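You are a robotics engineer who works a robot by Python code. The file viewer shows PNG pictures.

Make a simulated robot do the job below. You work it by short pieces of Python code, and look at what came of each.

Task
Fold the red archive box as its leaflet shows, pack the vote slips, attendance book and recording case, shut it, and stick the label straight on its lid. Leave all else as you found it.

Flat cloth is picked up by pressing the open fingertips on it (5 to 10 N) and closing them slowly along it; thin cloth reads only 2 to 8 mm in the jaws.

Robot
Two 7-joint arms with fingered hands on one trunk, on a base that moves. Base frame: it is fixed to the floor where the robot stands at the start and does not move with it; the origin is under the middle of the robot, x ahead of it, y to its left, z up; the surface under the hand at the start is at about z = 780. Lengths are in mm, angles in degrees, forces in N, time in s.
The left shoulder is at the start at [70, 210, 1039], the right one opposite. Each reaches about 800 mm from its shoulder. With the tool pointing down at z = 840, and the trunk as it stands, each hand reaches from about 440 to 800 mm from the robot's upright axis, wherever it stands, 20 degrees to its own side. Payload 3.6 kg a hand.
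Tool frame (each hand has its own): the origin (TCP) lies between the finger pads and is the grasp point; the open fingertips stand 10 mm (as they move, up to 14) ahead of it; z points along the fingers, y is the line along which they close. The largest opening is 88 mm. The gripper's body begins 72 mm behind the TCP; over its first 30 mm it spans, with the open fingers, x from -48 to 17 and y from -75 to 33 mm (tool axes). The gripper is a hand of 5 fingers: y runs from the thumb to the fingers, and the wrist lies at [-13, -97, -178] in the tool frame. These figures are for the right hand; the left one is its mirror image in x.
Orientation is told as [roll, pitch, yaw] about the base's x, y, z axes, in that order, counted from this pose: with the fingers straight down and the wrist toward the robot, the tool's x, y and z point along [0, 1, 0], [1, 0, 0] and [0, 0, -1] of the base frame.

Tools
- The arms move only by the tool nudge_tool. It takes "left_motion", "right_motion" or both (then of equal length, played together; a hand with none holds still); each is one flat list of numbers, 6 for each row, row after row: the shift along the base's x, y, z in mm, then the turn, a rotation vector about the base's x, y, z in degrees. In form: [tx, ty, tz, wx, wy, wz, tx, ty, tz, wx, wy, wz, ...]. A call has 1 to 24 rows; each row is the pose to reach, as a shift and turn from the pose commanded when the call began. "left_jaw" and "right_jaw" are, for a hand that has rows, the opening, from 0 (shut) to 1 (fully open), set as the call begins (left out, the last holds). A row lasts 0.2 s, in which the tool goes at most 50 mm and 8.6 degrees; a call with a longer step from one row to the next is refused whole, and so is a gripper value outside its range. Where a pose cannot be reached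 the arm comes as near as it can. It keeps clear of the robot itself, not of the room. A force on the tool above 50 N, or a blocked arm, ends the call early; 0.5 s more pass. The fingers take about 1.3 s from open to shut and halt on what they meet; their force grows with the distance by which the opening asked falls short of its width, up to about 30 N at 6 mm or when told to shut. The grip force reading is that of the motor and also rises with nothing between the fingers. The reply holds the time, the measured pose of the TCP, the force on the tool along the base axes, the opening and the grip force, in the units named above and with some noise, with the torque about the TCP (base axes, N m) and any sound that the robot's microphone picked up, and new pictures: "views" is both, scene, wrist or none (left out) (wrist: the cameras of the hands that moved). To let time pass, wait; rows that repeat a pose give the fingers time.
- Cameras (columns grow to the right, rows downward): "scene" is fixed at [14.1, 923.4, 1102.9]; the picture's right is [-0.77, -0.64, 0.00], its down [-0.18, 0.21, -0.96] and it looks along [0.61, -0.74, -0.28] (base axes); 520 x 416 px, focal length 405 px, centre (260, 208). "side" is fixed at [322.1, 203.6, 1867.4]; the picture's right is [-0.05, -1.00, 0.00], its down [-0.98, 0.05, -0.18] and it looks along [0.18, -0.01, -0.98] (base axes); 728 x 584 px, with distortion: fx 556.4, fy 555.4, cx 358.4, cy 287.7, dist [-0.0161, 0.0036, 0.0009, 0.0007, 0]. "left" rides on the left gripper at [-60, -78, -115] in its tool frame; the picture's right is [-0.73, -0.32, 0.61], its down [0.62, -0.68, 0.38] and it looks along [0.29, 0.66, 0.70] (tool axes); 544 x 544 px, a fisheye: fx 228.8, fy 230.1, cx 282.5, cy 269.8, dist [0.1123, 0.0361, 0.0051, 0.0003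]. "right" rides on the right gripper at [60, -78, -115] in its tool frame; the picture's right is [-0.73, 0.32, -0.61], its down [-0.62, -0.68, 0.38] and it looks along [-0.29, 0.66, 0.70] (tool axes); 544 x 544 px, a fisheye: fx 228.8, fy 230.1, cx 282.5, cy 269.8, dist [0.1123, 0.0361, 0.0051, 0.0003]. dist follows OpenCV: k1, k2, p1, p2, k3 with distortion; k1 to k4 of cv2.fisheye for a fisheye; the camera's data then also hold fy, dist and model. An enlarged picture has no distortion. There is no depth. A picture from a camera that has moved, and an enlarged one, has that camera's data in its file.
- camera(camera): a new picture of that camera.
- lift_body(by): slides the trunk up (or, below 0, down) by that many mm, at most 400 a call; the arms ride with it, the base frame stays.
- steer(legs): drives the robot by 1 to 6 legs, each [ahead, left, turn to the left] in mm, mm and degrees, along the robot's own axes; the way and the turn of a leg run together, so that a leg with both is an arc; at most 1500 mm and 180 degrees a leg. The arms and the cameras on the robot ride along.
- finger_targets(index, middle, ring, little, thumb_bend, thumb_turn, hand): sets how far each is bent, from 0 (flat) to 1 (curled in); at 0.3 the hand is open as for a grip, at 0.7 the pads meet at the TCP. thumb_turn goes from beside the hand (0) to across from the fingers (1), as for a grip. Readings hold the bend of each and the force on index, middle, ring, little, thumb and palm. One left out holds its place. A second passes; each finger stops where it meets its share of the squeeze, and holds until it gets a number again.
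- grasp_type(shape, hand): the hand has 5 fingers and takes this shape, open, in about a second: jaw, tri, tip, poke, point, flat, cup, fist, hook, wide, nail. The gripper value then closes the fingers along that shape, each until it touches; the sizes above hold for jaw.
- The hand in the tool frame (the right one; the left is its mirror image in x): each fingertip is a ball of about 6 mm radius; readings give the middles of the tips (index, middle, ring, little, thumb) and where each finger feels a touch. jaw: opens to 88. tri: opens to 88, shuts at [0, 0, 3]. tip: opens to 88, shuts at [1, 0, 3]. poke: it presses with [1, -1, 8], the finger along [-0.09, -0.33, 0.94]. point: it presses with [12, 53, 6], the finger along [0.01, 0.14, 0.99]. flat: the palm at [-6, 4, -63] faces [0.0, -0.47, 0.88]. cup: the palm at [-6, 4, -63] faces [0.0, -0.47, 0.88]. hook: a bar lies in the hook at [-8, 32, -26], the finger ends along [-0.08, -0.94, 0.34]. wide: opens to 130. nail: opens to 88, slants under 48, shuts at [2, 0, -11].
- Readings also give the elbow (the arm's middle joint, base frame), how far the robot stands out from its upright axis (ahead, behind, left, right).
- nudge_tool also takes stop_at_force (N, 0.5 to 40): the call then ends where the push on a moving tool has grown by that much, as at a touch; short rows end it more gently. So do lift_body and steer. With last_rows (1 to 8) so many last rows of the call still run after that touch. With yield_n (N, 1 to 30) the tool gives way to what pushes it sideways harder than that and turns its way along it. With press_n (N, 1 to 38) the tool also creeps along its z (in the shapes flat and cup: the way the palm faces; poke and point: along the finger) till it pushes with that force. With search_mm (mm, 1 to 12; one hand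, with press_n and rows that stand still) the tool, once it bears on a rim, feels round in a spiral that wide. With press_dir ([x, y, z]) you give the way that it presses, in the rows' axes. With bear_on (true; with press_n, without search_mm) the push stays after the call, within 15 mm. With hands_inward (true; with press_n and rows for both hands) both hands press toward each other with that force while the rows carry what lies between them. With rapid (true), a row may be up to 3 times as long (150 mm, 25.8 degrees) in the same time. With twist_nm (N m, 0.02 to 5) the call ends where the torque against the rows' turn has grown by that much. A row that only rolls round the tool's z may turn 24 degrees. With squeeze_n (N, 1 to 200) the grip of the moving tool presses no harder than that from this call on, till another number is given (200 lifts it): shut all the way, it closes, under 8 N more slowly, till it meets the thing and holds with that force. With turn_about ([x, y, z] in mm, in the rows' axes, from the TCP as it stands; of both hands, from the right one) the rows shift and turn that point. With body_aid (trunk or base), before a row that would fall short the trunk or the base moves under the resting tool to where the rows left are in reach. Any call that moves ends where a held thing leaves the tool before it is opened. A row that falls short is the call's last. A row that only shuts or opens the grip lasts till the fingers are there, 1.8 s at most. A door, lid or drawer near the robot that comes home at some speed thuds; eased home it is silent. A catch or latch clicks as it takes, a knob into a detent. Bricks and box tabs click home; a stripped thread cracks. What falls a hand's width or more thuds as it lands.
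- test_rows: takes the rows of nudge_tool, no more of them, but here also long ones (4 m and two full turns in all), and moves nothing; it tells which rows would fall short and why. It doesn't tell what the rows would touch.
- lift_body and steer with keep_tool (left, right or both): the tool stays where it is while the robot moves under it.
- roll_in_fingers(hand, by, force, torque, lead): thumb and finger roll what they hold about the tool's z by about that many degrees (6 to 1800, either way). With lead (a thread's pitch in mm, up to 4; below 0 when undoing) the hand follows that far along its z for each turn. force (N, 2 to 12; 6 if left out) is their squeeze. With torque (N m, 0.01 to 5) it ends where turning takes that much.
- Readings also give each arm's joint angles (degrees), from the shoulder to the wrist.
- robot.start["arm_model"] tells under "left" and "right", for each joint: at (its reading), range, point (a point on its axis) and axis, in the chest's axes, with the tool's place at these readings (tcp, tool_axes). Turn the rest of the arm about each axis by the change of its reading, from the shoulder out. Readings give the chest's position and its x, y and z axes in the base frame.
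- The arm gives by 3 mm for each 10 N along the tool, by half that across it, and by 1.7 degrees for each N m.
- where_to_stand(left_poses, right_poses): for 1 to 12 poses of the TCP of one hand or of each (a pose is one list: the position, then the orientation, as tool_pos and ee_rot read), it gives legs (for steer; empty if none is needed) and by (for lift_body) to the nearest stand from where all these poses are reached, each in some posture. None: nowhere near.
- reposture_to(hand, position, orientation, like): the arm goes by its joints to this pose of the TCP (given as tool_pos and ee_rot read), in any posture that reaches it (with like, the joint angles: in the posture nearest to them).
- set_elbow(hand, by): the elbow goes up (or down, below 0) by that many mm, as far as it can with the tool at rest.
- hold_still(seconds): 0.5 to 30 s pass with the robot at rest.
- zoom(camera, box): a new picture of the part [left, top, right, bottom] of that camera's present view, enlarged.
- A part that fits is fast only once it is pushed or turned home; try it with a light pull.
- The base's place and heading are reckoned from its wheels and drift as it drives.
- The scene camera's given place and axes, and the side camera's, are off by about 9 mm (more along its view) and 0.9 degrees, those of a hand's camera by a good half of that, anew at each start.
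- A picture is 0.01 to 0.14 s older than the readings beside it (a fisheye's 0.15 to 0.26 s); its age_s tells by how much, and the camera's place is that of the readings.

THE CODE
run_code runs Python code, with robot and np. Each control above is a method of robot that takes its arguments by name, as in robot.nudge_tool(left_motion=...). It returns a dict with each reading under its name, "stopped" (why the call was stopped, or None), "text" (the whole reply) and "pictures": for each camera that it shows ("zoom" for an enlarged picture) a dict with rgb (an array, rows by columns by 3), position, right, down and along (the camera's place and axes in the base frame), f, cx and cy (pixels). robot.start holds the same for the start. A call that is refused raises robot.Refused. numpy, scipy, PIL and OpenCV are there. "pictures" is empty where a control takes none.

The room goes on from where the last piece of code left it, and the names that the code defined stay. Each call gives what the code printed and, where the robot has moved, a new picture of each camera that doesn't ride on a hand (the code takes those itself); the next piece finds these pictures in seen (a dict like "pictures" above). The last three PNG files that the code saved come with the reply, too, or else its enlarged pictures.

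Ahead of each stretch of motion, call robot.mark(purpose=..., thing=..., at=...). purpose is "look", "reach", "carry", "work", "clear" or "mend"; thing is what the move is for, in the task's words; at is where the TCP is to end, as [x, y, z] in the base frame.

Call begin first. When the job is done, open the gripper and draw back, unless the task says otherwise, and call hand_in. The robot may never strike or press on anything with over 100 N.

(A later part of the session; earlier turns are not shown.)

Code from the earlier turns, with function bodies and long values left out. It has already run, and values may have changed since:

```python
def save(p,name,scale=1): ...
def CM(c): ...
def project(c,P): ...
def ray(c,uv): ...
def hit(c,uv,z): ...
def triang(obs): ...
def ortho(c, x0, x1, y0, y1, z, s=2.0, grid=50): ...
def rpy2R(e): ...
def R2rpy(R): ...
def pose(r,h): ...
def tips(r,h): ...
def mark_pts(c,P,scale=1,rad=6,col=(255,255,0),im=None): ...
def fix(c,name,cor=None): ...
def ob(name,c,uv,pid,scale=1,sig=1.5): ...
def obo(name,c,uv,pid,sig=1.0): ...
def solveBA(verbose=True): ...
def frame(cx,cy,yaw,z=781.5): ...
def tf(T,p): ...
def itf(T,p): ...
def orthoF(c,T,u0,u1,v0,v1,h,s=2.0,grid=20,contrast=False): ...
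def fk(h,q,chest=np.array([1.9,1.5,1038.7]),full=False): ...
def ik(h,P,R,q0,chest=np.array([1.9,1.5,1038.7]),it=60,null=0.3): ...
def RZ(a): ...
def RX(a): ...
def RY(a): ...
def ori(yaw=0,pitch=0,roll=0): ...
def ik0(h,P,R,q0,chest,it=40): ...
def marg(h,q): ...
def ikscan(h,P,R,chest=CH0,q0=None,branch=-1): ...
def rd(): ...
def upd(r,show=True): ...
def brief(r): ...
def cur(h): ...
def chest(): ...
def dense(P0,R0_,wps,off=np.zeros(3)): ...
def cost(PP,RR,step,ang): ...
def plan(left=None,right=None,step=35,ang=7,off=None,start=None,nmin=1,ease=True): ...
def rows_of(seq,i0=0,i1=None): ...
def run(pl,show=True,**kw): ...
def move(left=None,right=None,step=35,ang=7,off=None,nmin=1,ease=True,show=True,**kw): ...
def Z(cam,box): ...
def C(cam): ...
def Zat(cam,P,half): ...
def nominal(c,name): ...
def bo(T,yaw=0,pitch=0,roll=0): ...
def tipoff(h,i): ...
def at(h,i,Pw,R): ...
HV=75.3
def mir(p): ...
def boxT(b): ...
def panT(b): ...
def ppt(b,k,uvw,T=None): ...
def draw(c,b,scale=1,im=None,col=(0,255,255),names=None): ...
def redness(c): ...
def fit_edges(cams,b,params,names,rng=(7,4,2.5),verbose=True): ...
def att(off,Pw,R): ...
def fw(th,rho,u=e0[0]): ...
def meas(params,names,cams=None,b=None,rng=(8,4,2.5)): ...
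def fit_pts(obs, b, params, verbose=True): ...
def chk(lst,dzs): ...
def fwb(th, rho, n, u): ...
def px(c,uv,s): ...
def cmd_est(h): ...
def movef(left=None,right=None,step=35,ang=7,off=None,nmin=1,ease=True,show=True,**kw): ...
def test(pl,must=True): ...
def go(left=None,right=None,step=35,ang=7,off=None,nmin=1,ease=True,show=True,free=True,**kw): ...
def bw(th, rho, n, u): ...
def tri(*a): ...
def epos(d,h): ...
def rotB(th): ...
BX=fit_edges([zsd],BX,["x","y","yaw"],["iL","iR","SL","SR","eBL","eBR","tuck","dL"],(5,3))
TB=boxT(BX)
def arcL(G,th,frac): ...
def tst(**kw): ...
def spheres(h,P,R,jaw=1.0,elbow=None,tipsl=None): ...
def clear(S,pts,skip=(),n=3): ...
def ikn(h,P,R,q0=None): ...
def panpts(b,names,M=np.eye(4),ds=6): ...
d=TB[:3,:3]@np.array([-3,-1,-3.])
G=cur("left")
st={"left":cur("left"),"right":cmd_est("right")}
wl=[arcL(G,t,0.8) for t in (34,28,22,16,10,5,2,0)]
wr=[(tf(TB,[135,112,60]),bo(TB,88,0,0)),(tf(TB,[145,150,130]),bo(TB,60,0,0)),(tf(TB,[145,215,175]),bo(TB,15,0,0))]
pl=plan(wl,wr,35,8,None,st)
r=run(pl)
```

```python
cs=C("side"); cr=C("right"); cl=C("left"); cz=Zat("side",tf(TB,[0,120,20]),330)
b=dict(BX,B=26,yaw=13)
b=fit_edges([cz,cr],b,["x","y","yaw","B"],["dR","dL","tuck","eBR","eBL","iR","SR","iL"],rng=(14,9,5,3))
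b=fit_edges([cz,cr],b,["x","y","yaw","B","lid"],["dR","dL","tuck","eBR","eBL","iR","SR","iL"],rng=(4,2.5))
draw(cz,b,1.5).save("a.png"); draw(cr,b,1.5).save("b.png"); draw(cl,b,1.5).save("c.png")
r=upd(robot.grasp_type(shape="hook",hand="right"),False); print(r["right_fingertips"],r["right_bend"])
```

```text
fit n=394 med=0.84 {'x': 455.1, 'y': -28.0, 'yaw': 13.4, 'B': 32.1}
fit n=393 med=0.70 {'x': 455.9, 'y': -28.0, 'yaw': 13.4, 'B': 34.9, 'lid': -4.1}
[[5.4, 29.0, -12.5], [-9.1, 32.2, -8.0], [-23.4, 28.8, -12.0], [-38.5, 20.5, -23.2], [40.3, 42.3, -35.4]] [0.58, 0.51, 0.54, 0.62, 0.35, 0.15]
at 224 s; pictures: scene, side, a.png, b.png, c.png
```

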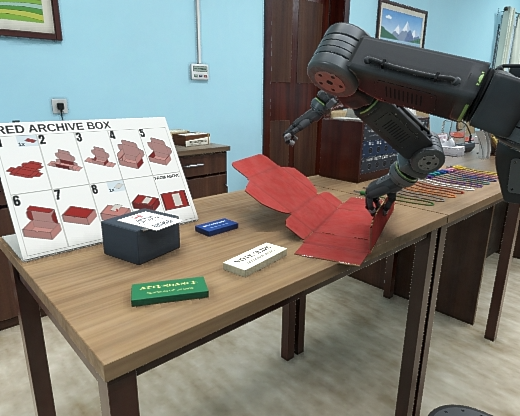

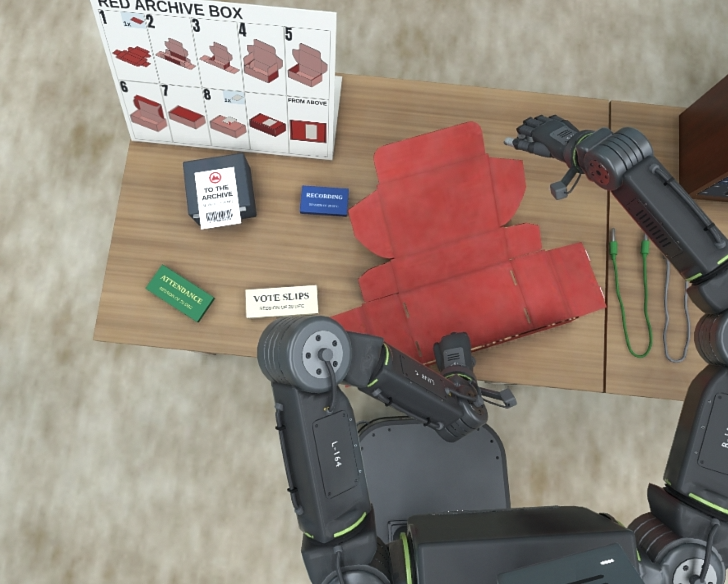

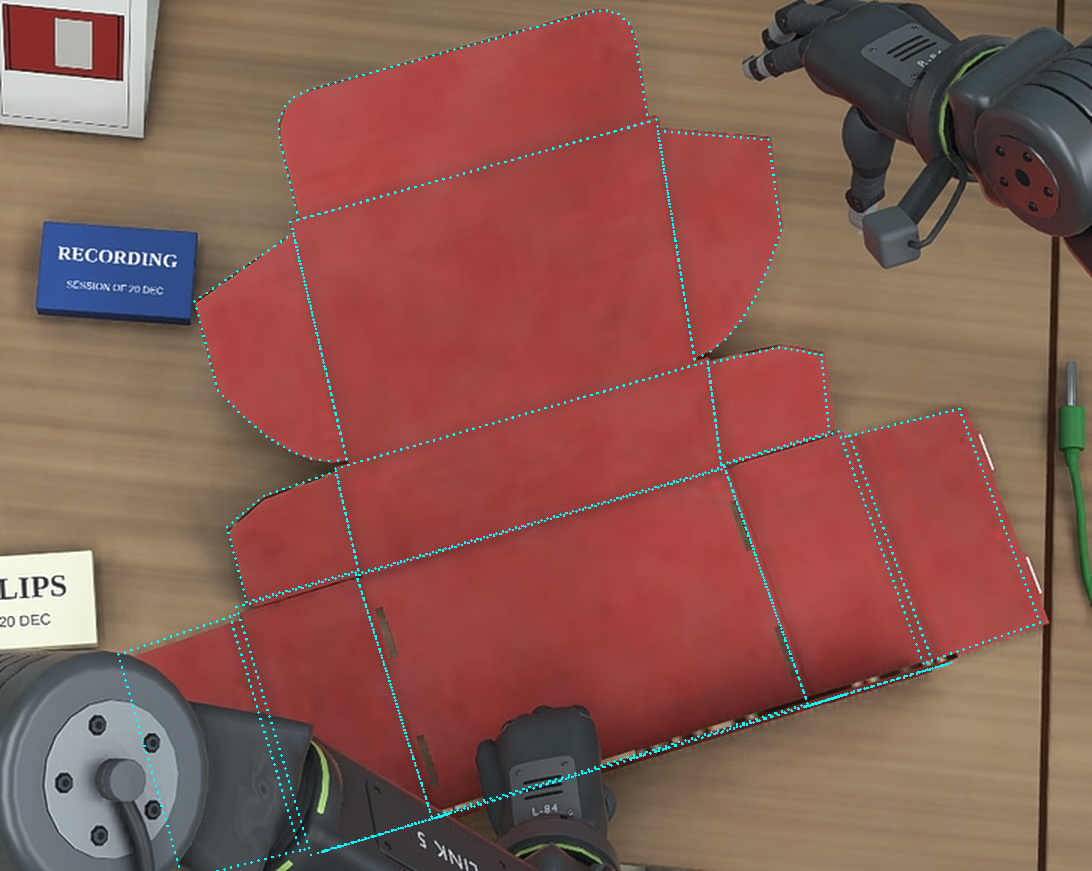

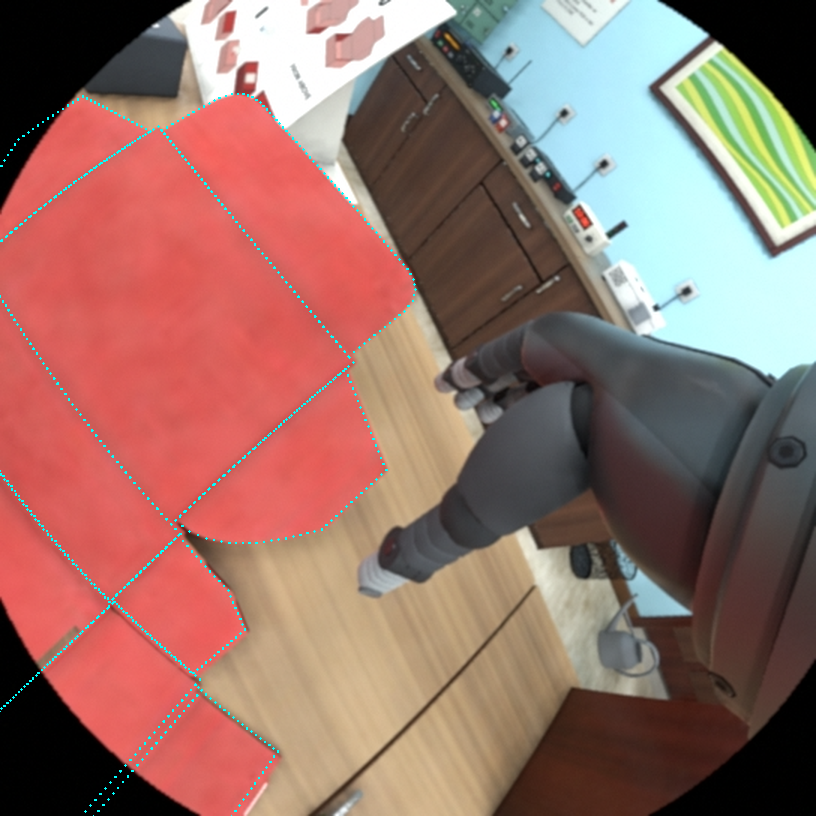

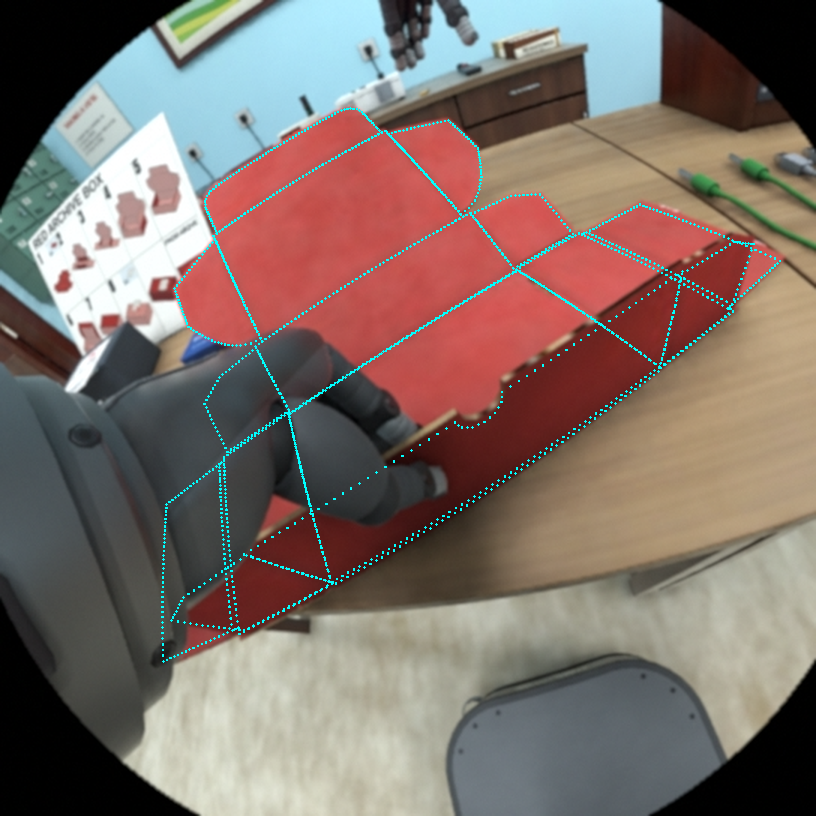

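```python
BX.update(x=455.5,y=-28.0,yaw=13.4,B=32.3,lid=0); TB=boxT(BX)
r=upd(robot.finger_targets(little=0.25,thumb_bend=0.3,thumb_turn=1.0,hand="right"),False); print(r["right_fingertips"],r["right_bend"])
BACK=["B","lid","tuck","dL","dR","eBL","eBR"]
def edge_x(y): return 437-0.144*(702-y)
for u,v,yaw,jw in ((-200,-15,-90,1),(-212,-15,-90,.8),(-212,-18,-80,.8),(-215,-20,-90,.7)):
    PL=(tf(TB,[u,v,11]),bo(TB,yaw,0,0)); q,e,el=ikn("left",*PL,[90,40,-110,110,30,-50,40]); S=spheres("left",*PL,jw,el)
    th=[p for n,p,r in S if n=="thtip"][0]
    print((u,v,yaw,jw),np.round(q).astype(int),round(e,3),"thumb inside table",round(th[0]-edge_x(th[1])),[clear(S,panpts(dict(BX,B=t),BACK+["F","eFL"]),n=2) for t in (124,132)])
```

```text
[[6.1, 28.6, -13.7], [-8.8, 30.9, -8.0], [-23.7, 26.1, -13.4], [-38.8, 27.4, -13.3], [37.2, -50.1, -4.8]] [0.6, 0.52, 0.58, 0.53, 0.33, 0.68]
(-200, -15, -90, 1) [ 107   61 -135  123  102  -26  -32] 0.0 thumb inside table 17 [[('f3', 9), ('f2', 23)], [('f3', 2), ('f2', 15)]]
(-212, -15, -90, 0.8) [ 107   63 -135  123  104  -27  -36] 0.0 thumb inside table 15 [[('f3', 14), ('tip3', 25)], [('f3', 7), ('tip3', 18)]]
(-212, -18, -80, 0.8) [ 104   67 -132  127   84  -27  -11] 0.0 thumb inside table 6 [[('f3', 12), ('tip3', 22)], [('f3', 6), ('tip3', 15)]]
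(-215, -20, -90, 0.7) [ 108   64 -136  124  103  -28  -35] 0.0 thumb inside table 11 [[('f3', 19), ('tip3', 29)], [('f3', 13), ('tip3', 22)]]
at 225 s; pictures: scene, side
```

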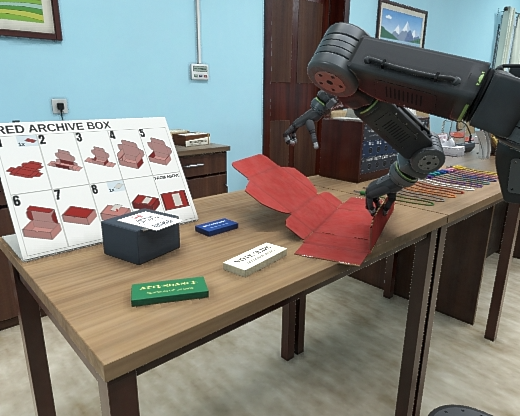

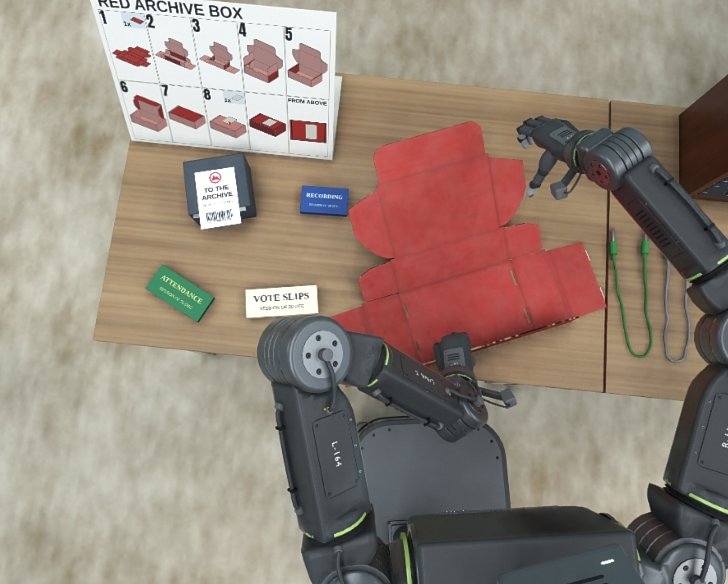

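```python
IT=np.array([6.1,28.6,-13.7])
def hk(th,rho,n,pitch,u=124,yaw=4): return att(IT,bw(th,rho,n,u),rotB(-pitch)[:3,:3]@bo(TB,yaw,0,0))
B0=32.3
w=[hk(B0,228,-18,2,127),hk(B0,225,16,2,126),hk(B0,194,15,2)]
robot.mark(purpose="reach",thing="red archive box: far edge of the lid's right flap",at=w[-1][0].round().tolist())
r=go(right=w,step=16,ang=6)
M=np.linalg.inv(TB)@np.linalg.inv(rotB(B0))
print(np.round(tf(M,tips(r,"right"))-[0,HV,0],1))
save(C("right"),"a.png",1.5); save(Zat("scene",bw(B0,200,0,130),110),"b.png",1.5); save(Zat("side",bw(B0,200,0,130),110),"c.png")
```

```text
t 227.6 stopped: None
  L [377.5, -13.8, 831.1] [-18.2, 0.1, 7.4] F [-1.0, 0.0, 3.5] w 0.2 ff [13.6, 4.9, 1.2, 0.4, 20.8, 0.0] q [107, 13, -127, 136, 37, -73, 153]
  R [699.8, -104.7, 859.8] [0.2, 2.0, 17.7] F [-0.5, -1.1, -0.2] w 65.1 ff [0.0, 0.0, 0.0, 0.0, 0.0, 0.0] q [94, 20, -111, 58, 88, -43, 27]
  > right joints allow a turn about the tool's z of: [70.0, -40.0]
[[123.  194.9 -14.1]
 [137.7 194.5 -20.7]
 [152.9 194.6 -14.2]
 [168.2 217.2 -25.5]
 [135.7 121.1  18.4]]
at 228 s; pictures: scene, side, a.png, b.png, c.png
```

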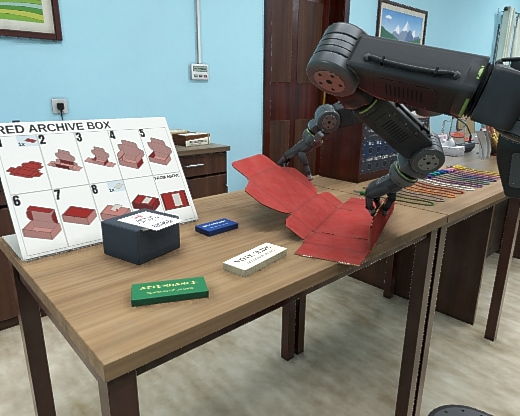

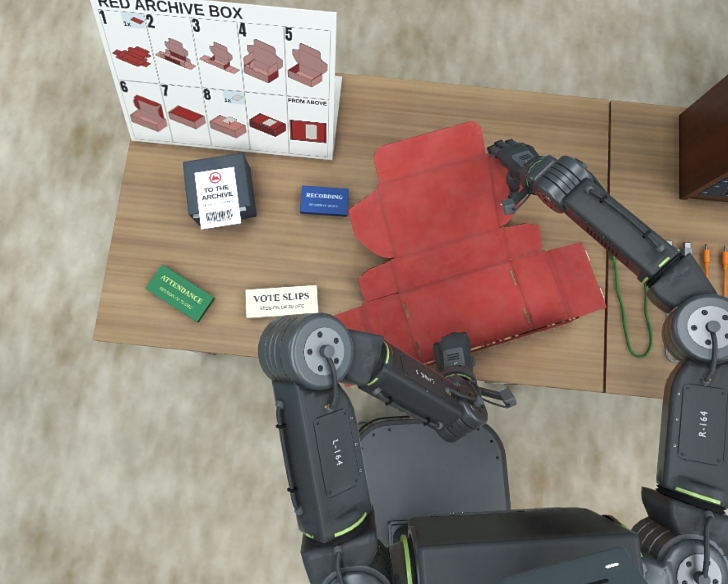

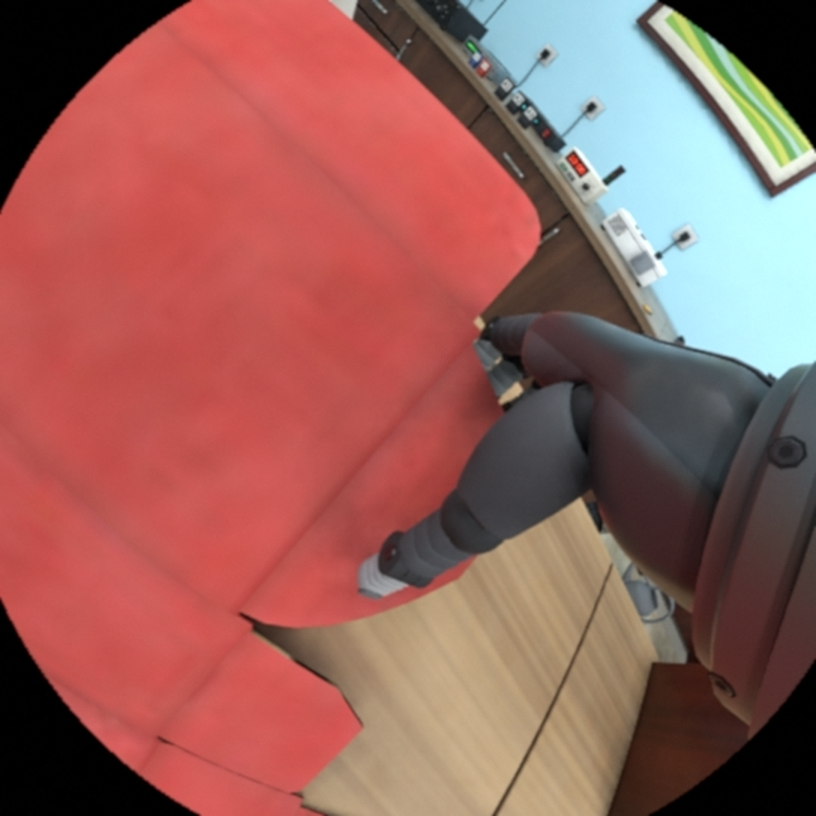

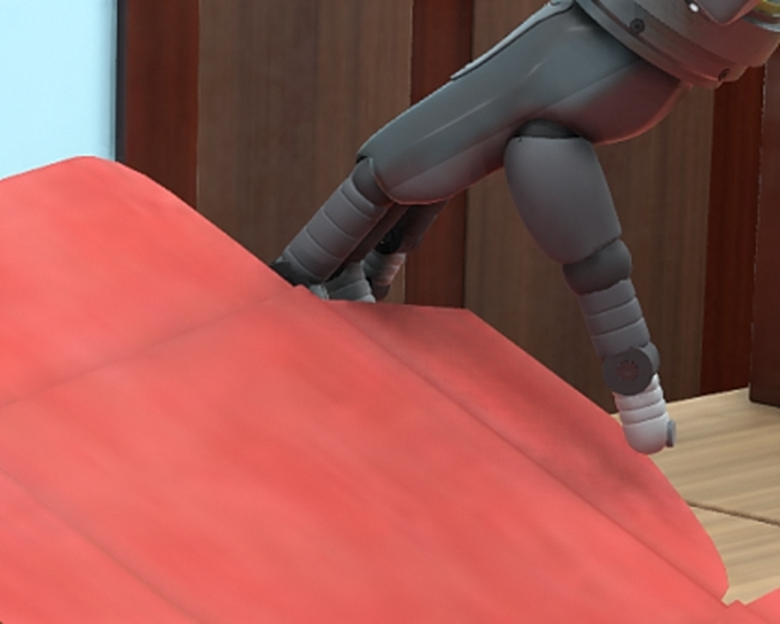

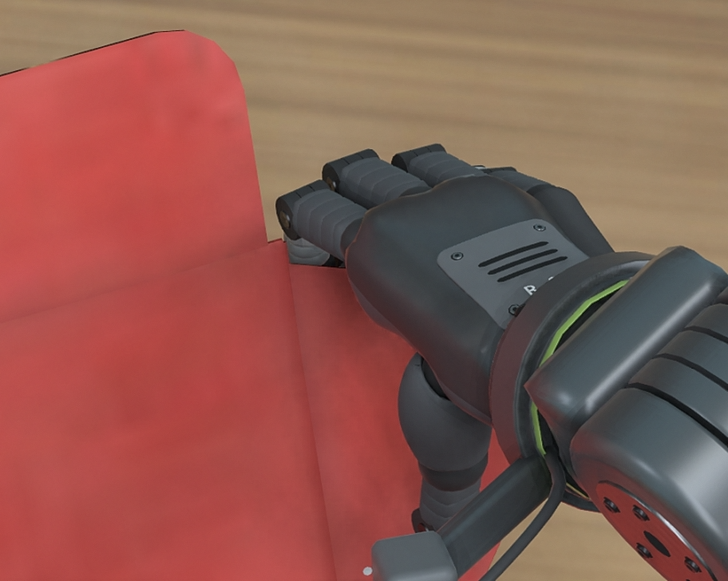

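```python
PL=(tf(TB,[-212,-16,14]),bo(TB,-88,0,0))
robot.mark(purpose="reach",thing="red archive box: hold the left wing",at=PL[0].round().tolist())
P,R=cur("left")
r=upd(robot.nudge_tool(left_motion=[0,0,0.5,0,0,0]*2,left_jaw=0.8),False)
w=[(P+[0,0,48],R),(tf(TB,[-110,-45,105]),bo(TB,-40,0,-8)),(tf(TB,[-200,-18,60]),bo(TB,-82,0,0)),PL]
r=go(left=w,right=[hk(B0,186,10,2)],step=38,ang=8,free=False)
print(np.round(itf(TB,tips(r,"left"))))
cz=Zat("side",tf(TB,[0,120,20]),330); cr=C("right")
b=fit_edges([cz,cr],BX,["x","y","yaw","B"],["dR","dL","tuck","eBR","eBL","iR","SR"],rng=(7,4,2.5))
draw(cz,b,1.5).save("a.png"); draw(C("left"),b,1.5).save("b.png")
```

```text
t 234.7 stopped: None
  L [390.7, 173.0, 795.5] [-0.2, 0.1, -74.2] F [0.6, 0.0, 1.5] w 71.7 ff [0.0, 0.1, 0.0, 0.1, 0.1, 0.0] q [108, 62, -137, 124, 98, -25, -28]
  R [687.8, -108.5, 859.8] [0.3, 2.2, 17.5] F [1.0, -0.1, 0.0] w 65.2 ff [0.1, 0.0, 0.1, 0.1, 0.0, 0.1] q [95, 22, -112, 63, 87, -43, 30]
  > left joints allow a turn about the tool's z of: [180.0, 0.0]
  > right joints allow a turn about the tool's z of: [80.0, -50.0]
[[-171.  -20.   11.]
 [-170.   -5.   12.]
 [-171.    9.   16.]
 [-170.   21.   28.]
 [-252.  -18.   12.]]
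fit n=267 med=0.78 {'x': 453.3, 'y': -27.2, 'yaw': 12.5, 'B': 32.8}
at 235 s; pictures: scene, side, a.png, b.png
```

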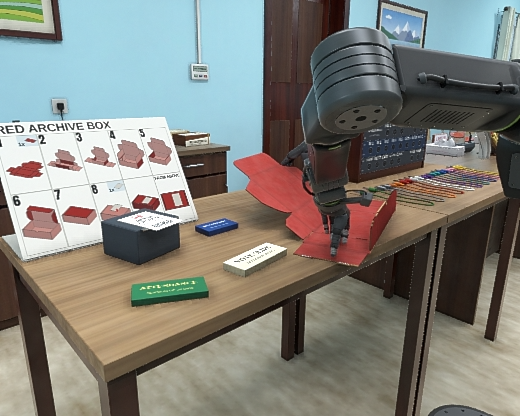

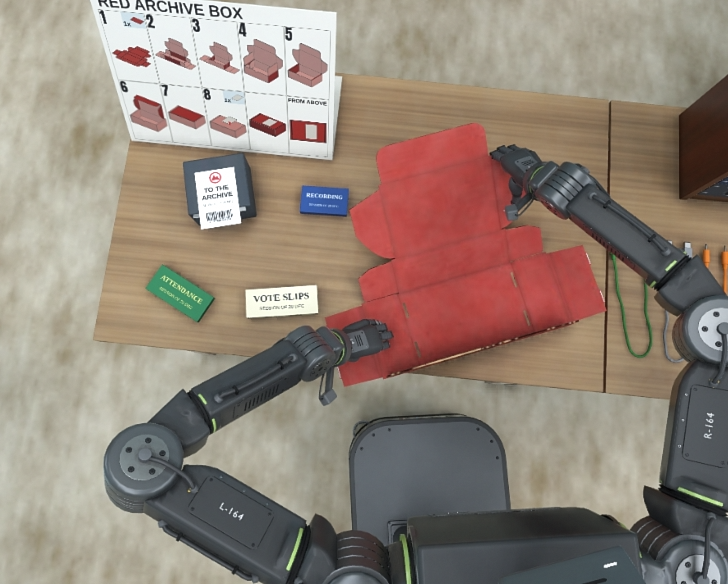

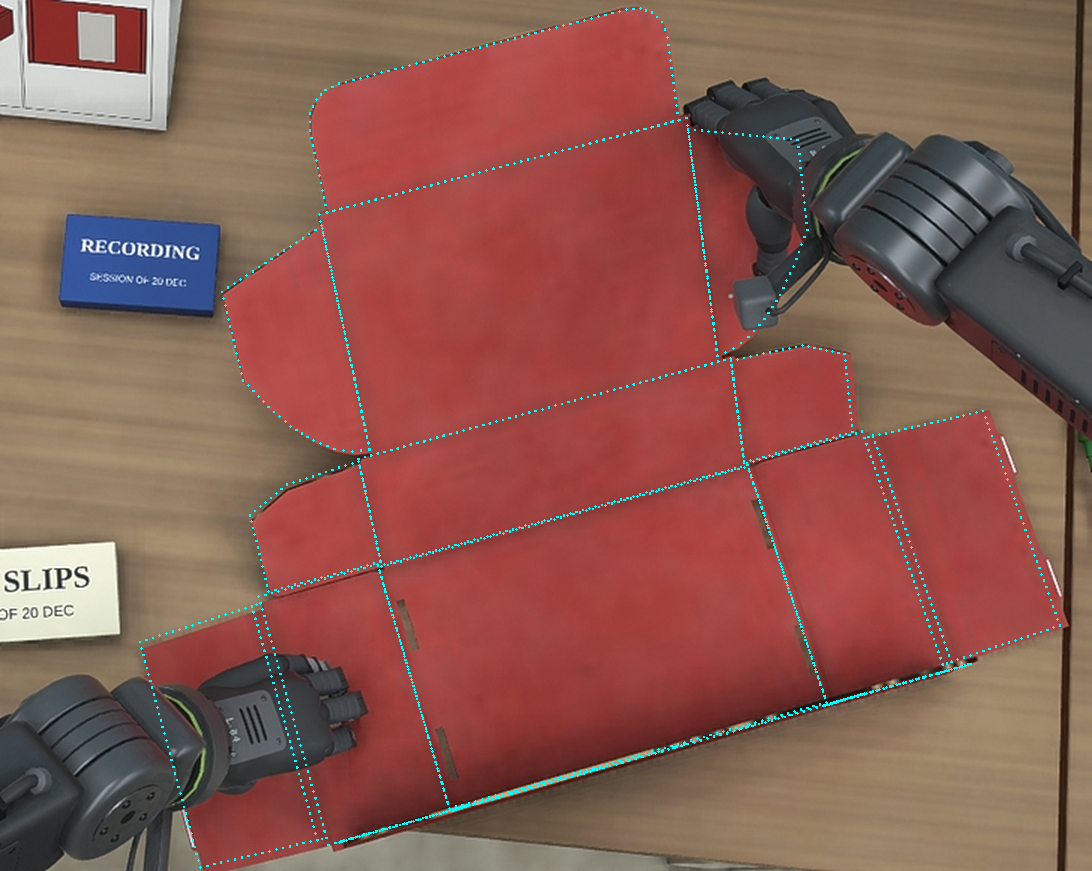

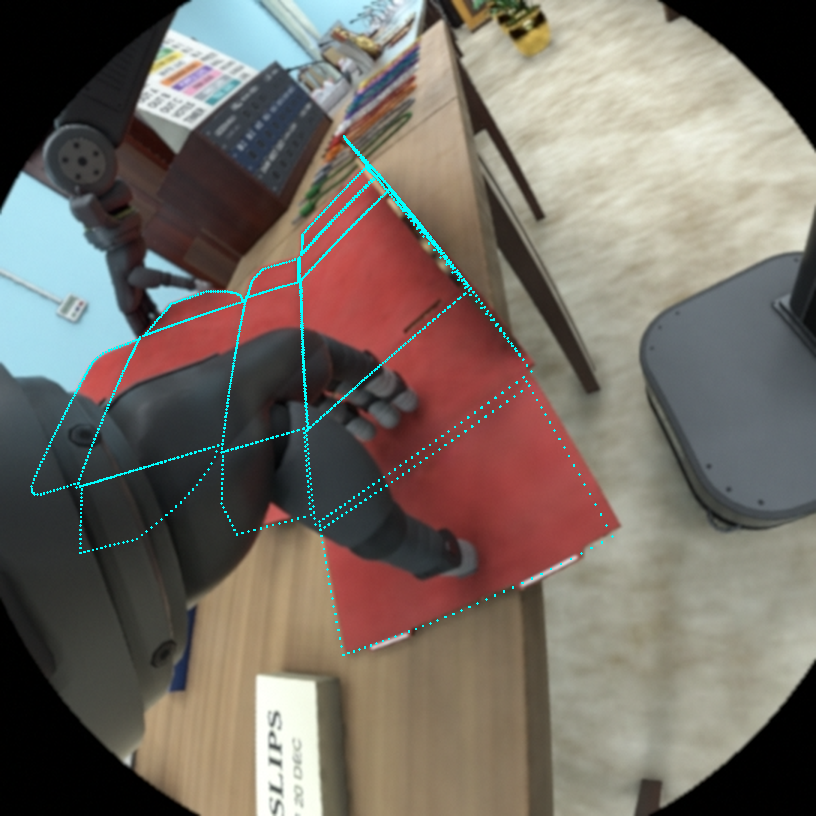

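```python
BX.update(x=452.6,y=-27.5,yaw=12.9,B=32.8); TB=boxT(BX)
robot.mark(purpose="work",thing="red archive box: raise the back wall",at=hk(120,186,8.5,-48)[0].round().tolist())
d=TB[:3,:3]@np.array([2,4,-3.])
r=upd(robot.nudge_tool(left_motion=[*d,0,0,0]*3,press_n=24,bear_on=True),False)
def pit(th): return np.interp(th,[32,50,70,90,110,128],[2,-8,-19,-31,-43,-54])
def yw(th): return np.interp(th,[32,128],[4,12])
w=[hk(t,186,8.5,pit(t),124,yw(t)) for t in np.arange(36,121,6)]
r=go(right=w,step=22,ang=6)
save(C("left"),"a.png",1.5); save(Zat("scene",bw(120,100,0,0),220),"b.png",1.5); save(C("right"),"c.png",1.5)
```

```text
t 239.3 stopped: None
  L [395.7, 171.3, 792.1] [0.2, 0.0, -74.4] F [0.1, 0.1, 23.4] w 65.8 ff [8.2, 2.4, 0.0, 0.0, 12.7, 0.1] q [107, 61, -136, 122, 100, -24, -30]
  R [466.0, -164.9, 918.1] [-12.3, -47.8, 29.6] F [-0.1, 0.8, 0.0] w 65.9 ff [0.9, 0.0, 0.0, 0.0, 0.0, 0.0] q [78, 73, -111, 142, -35, -54, 99]
  > right joints allow a turn about the tool's z of: [30.0, -60.0]
at 239 s; pictures: scene, side, a.png, b.png, c.png
```

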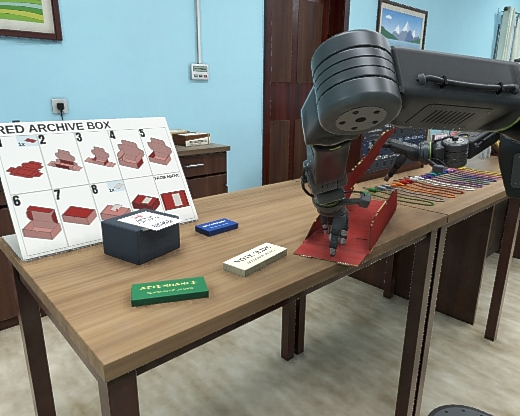

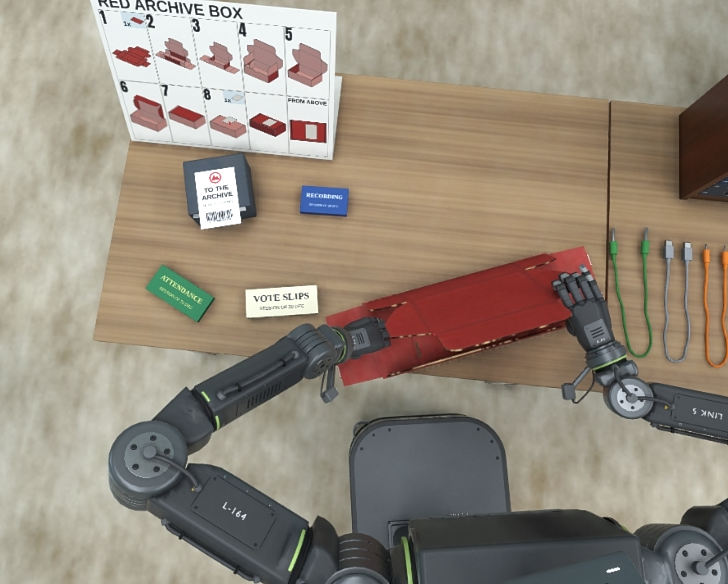

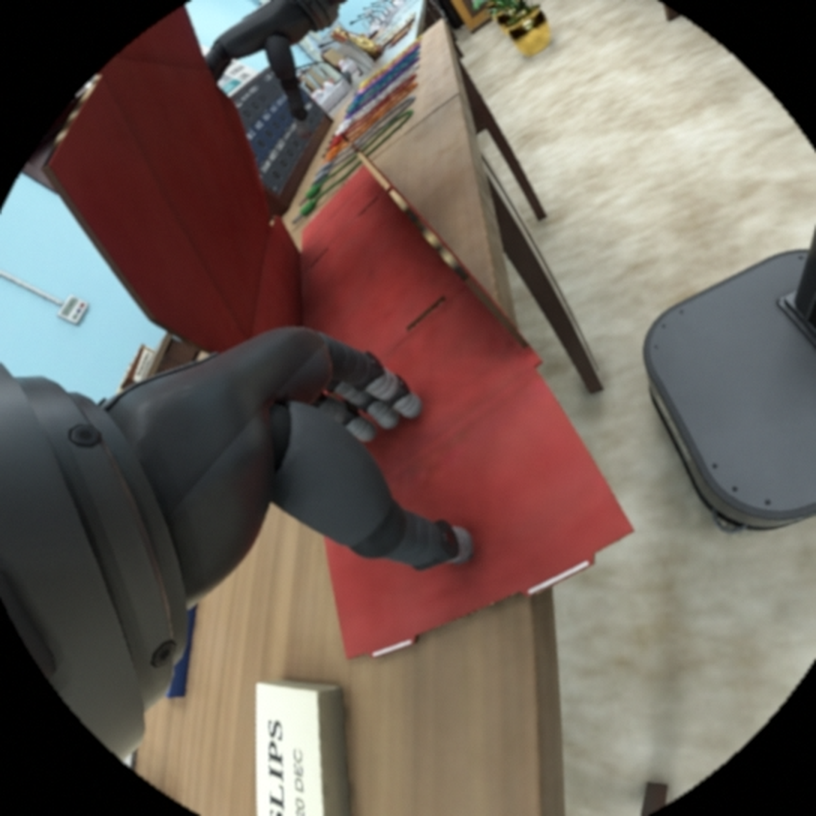

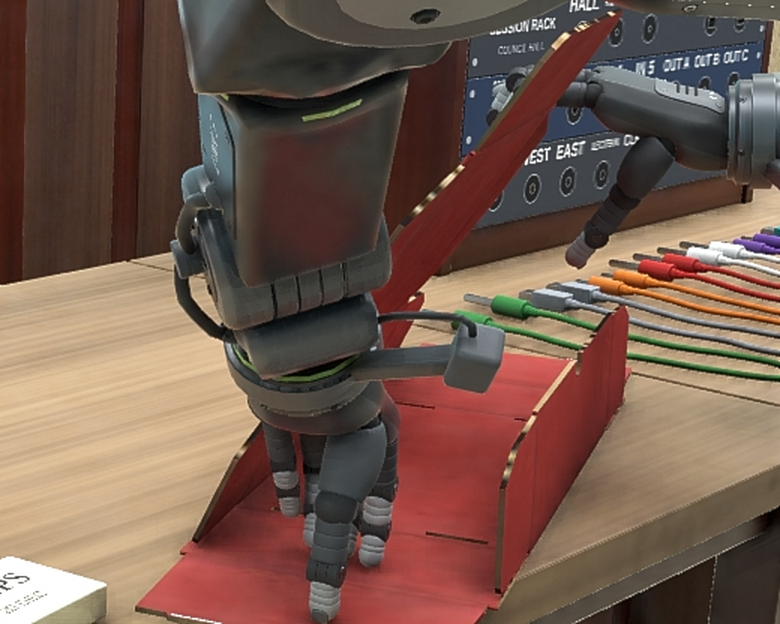

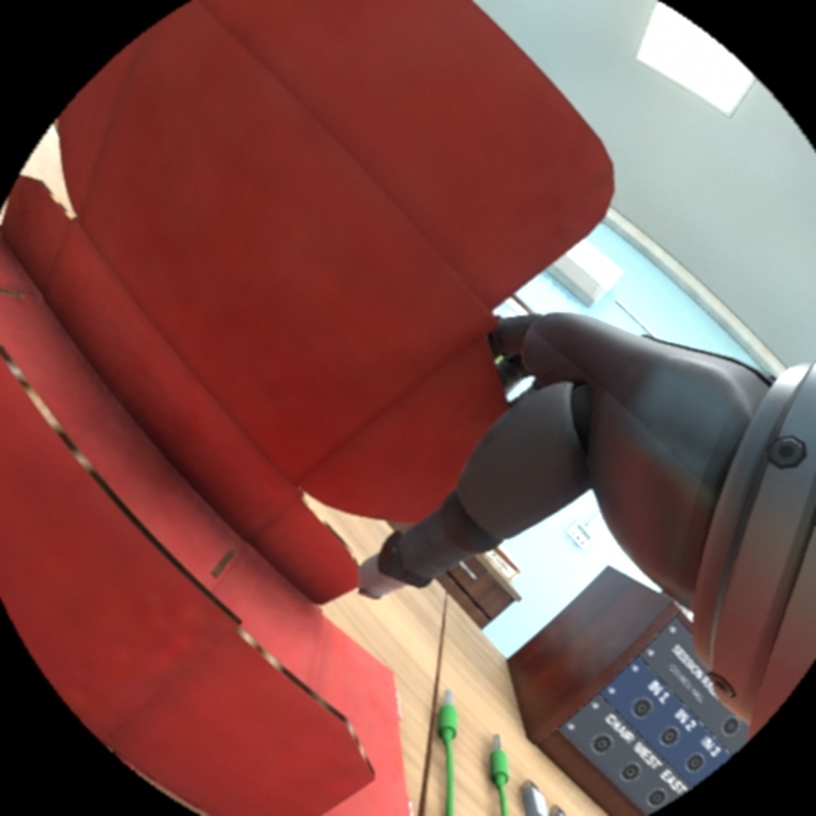

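```python
cl=C("left"); cr=C("right"); cz=Zat("scene",bw(120,100,0,0),220)
b=dict(BX,B=119,lid=2,F=93)
b=fit_edges([cl,cr,cz],b,["x","y","yaw","B","lid","F"],["dR","dL","tuck","eBR","eBL","iR","SR","iL","eFR","eFL"],rng=(7,4,2.5))
draw(cl,b,1.5).save("a.png"); draw(cr,b,1.5).save("b.png"); draw(cz,b,1.5).save("c.png")
```

```text
fit n=578 med=0.92 {'x': 450.1, 'y': -30.3, 'yaw': 12.6, 'B': 111.8, 'lid': 9.9, 'F': 92.6}
at 239 s; pictures: a.png, b.png, c.png
```

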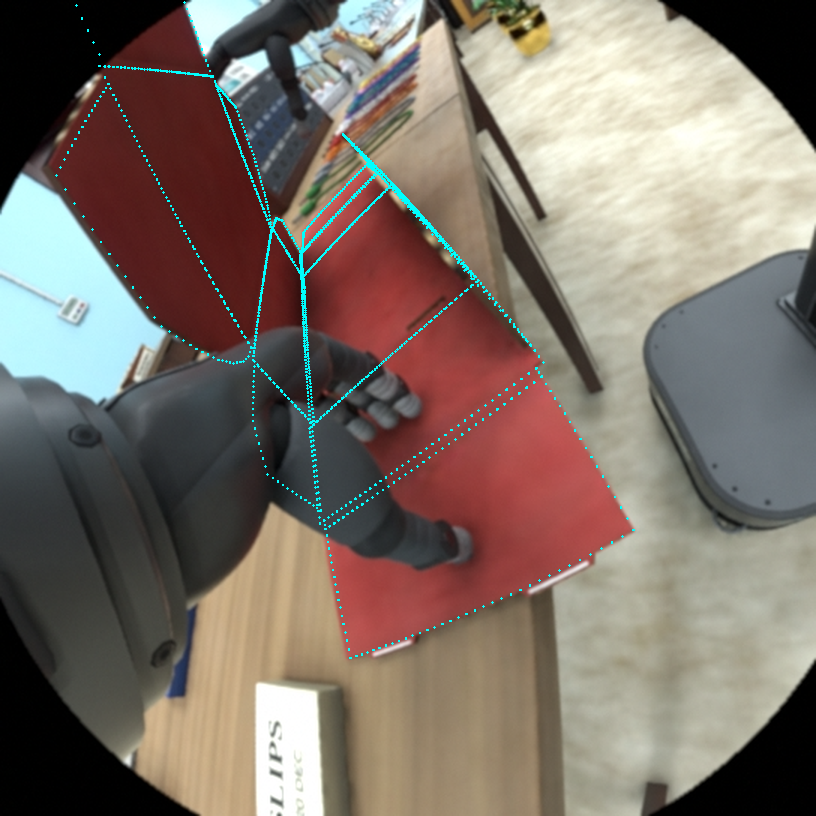

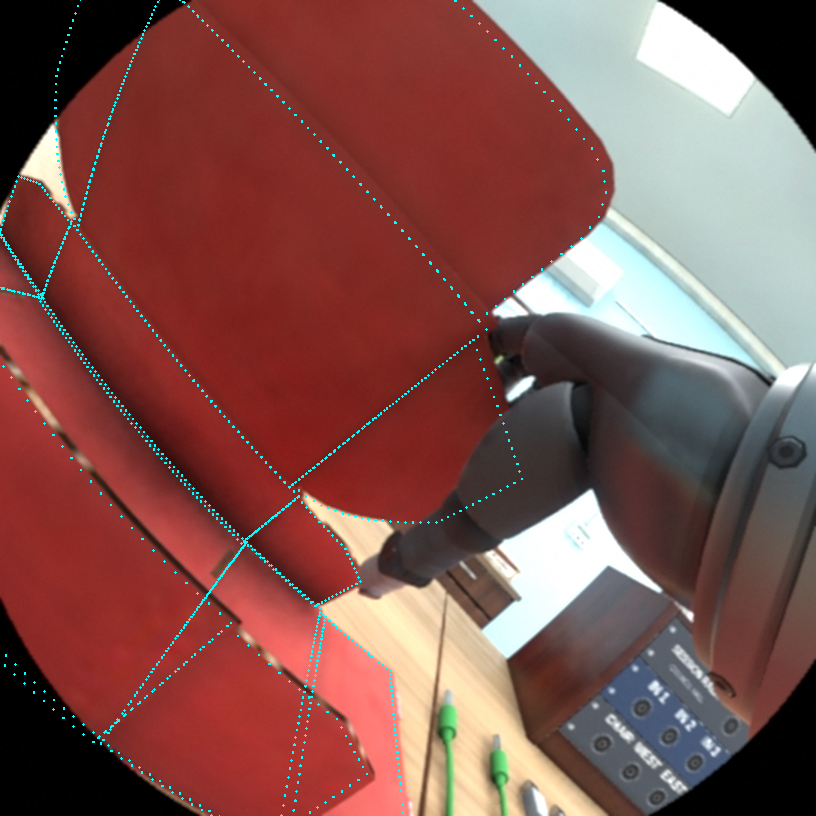

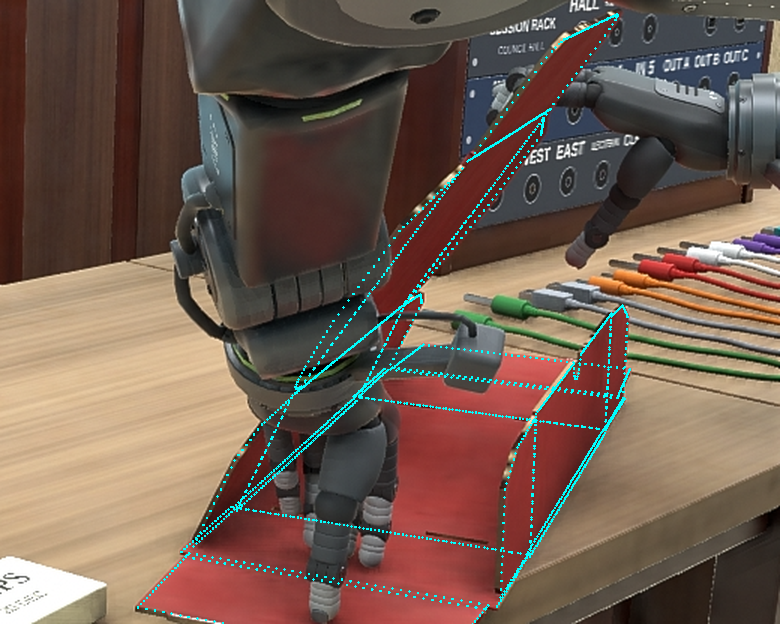

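```python
w=[hk(t,185,8.5,pit(t),124,yw(t)) for t in (125,130.5)]
r=go(right=w,step=16,ang=6)
cl=C("left"); cr=C("right"); cz=Zat("scene",bw(120,100,0,0),220)
b=fit_edges([cl,cr,cz],dict(b,B=121,lid=11),["x","y","yaw","B","lid"],["dR","dL","tuck","eBR","eBL","iR","SR","iL"],rng=(7,4,2.5))
w=[hk(t,186,8.5,pit(t),124,yw(t)) for t in np.arange(126,77,-6)]
r=go(right=w,step=26,ang=7)
cl=C("left"); cr=C("right"); cz=Zat("scene",bw(90,100,0,0),220)
b=fit_edges([cl,cr,cz],dict(b,B=89,lid=0),["x","y","yaw","B","lid","F"],["dR","dL","tuck","eBR","eBL","iR","SR","iL","eFR","eFL"],rng=(12,7,4,2.5))
draw(cl,b,1.5).save("a.png"); draw(cr,b,1.5).save("b.png"); draw(cz,b,1.5).save("c.png")
```

```text
t 241.7 stopped: None
  L [395.5, 169.8, 792.0] [0.3, 0.0, -74.4] F [-0.4, -2.8, 22.5] w 65.7 ff [0.0, 10.0, 0.1, 0.0, 12.4, 0.1] q [107, 61, -136, 122, 99, -24, -29]
  R [443.0, -168.2, 898.1] [-16.0, -52.3, 32.8] F [0.1, 0.0, 1.2] w 65.9 ff [1.1, 0.0, 0.0, 0.0, 0.1, 0.0] q [70, 74, -114, 141, -53, -59, 105]
  > right joints allow a turn about the tool's z of: [30.0, -60.0]
fit n=436 med=1.28 {'x': 450.8, 'y': -30.2, 'yaw': 12.6, 'B': 122.0, 'lid': 10.5}
t 243.8 stopped: None
  L [396.3, 169.7, 791.8] [0.3, 0.0, -74.4] F [-0.2, -3.6, 22.6] w 65.3 ff [0.1, 10.2, 0.0, 0.1, 13.1, 0.1] q [108, 61, -137, 122, 100, -24, -30]
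  R [580.8, -134.6, 936.7] [-3.3, -23.6, 21.6] F [0.3, -0.2, -0.5] w 65.0 ff [0.0, 0.1, 0.0, 0.0, 0.1, 0.1] q [102, 52, -111, 117, 30, -44, 75]
  > right joints allow a turn about the tool's z of: [130.0, -30.0]
fit n=359 med=0.66 {'x': 450.5, 'y': -29.2, 'yaw': 12.5, 'B': 79.3, 'lid': 3.5, 'F': 91.6}
at 244 s; pictures: scene, side, a.png, b.png, c.png
```

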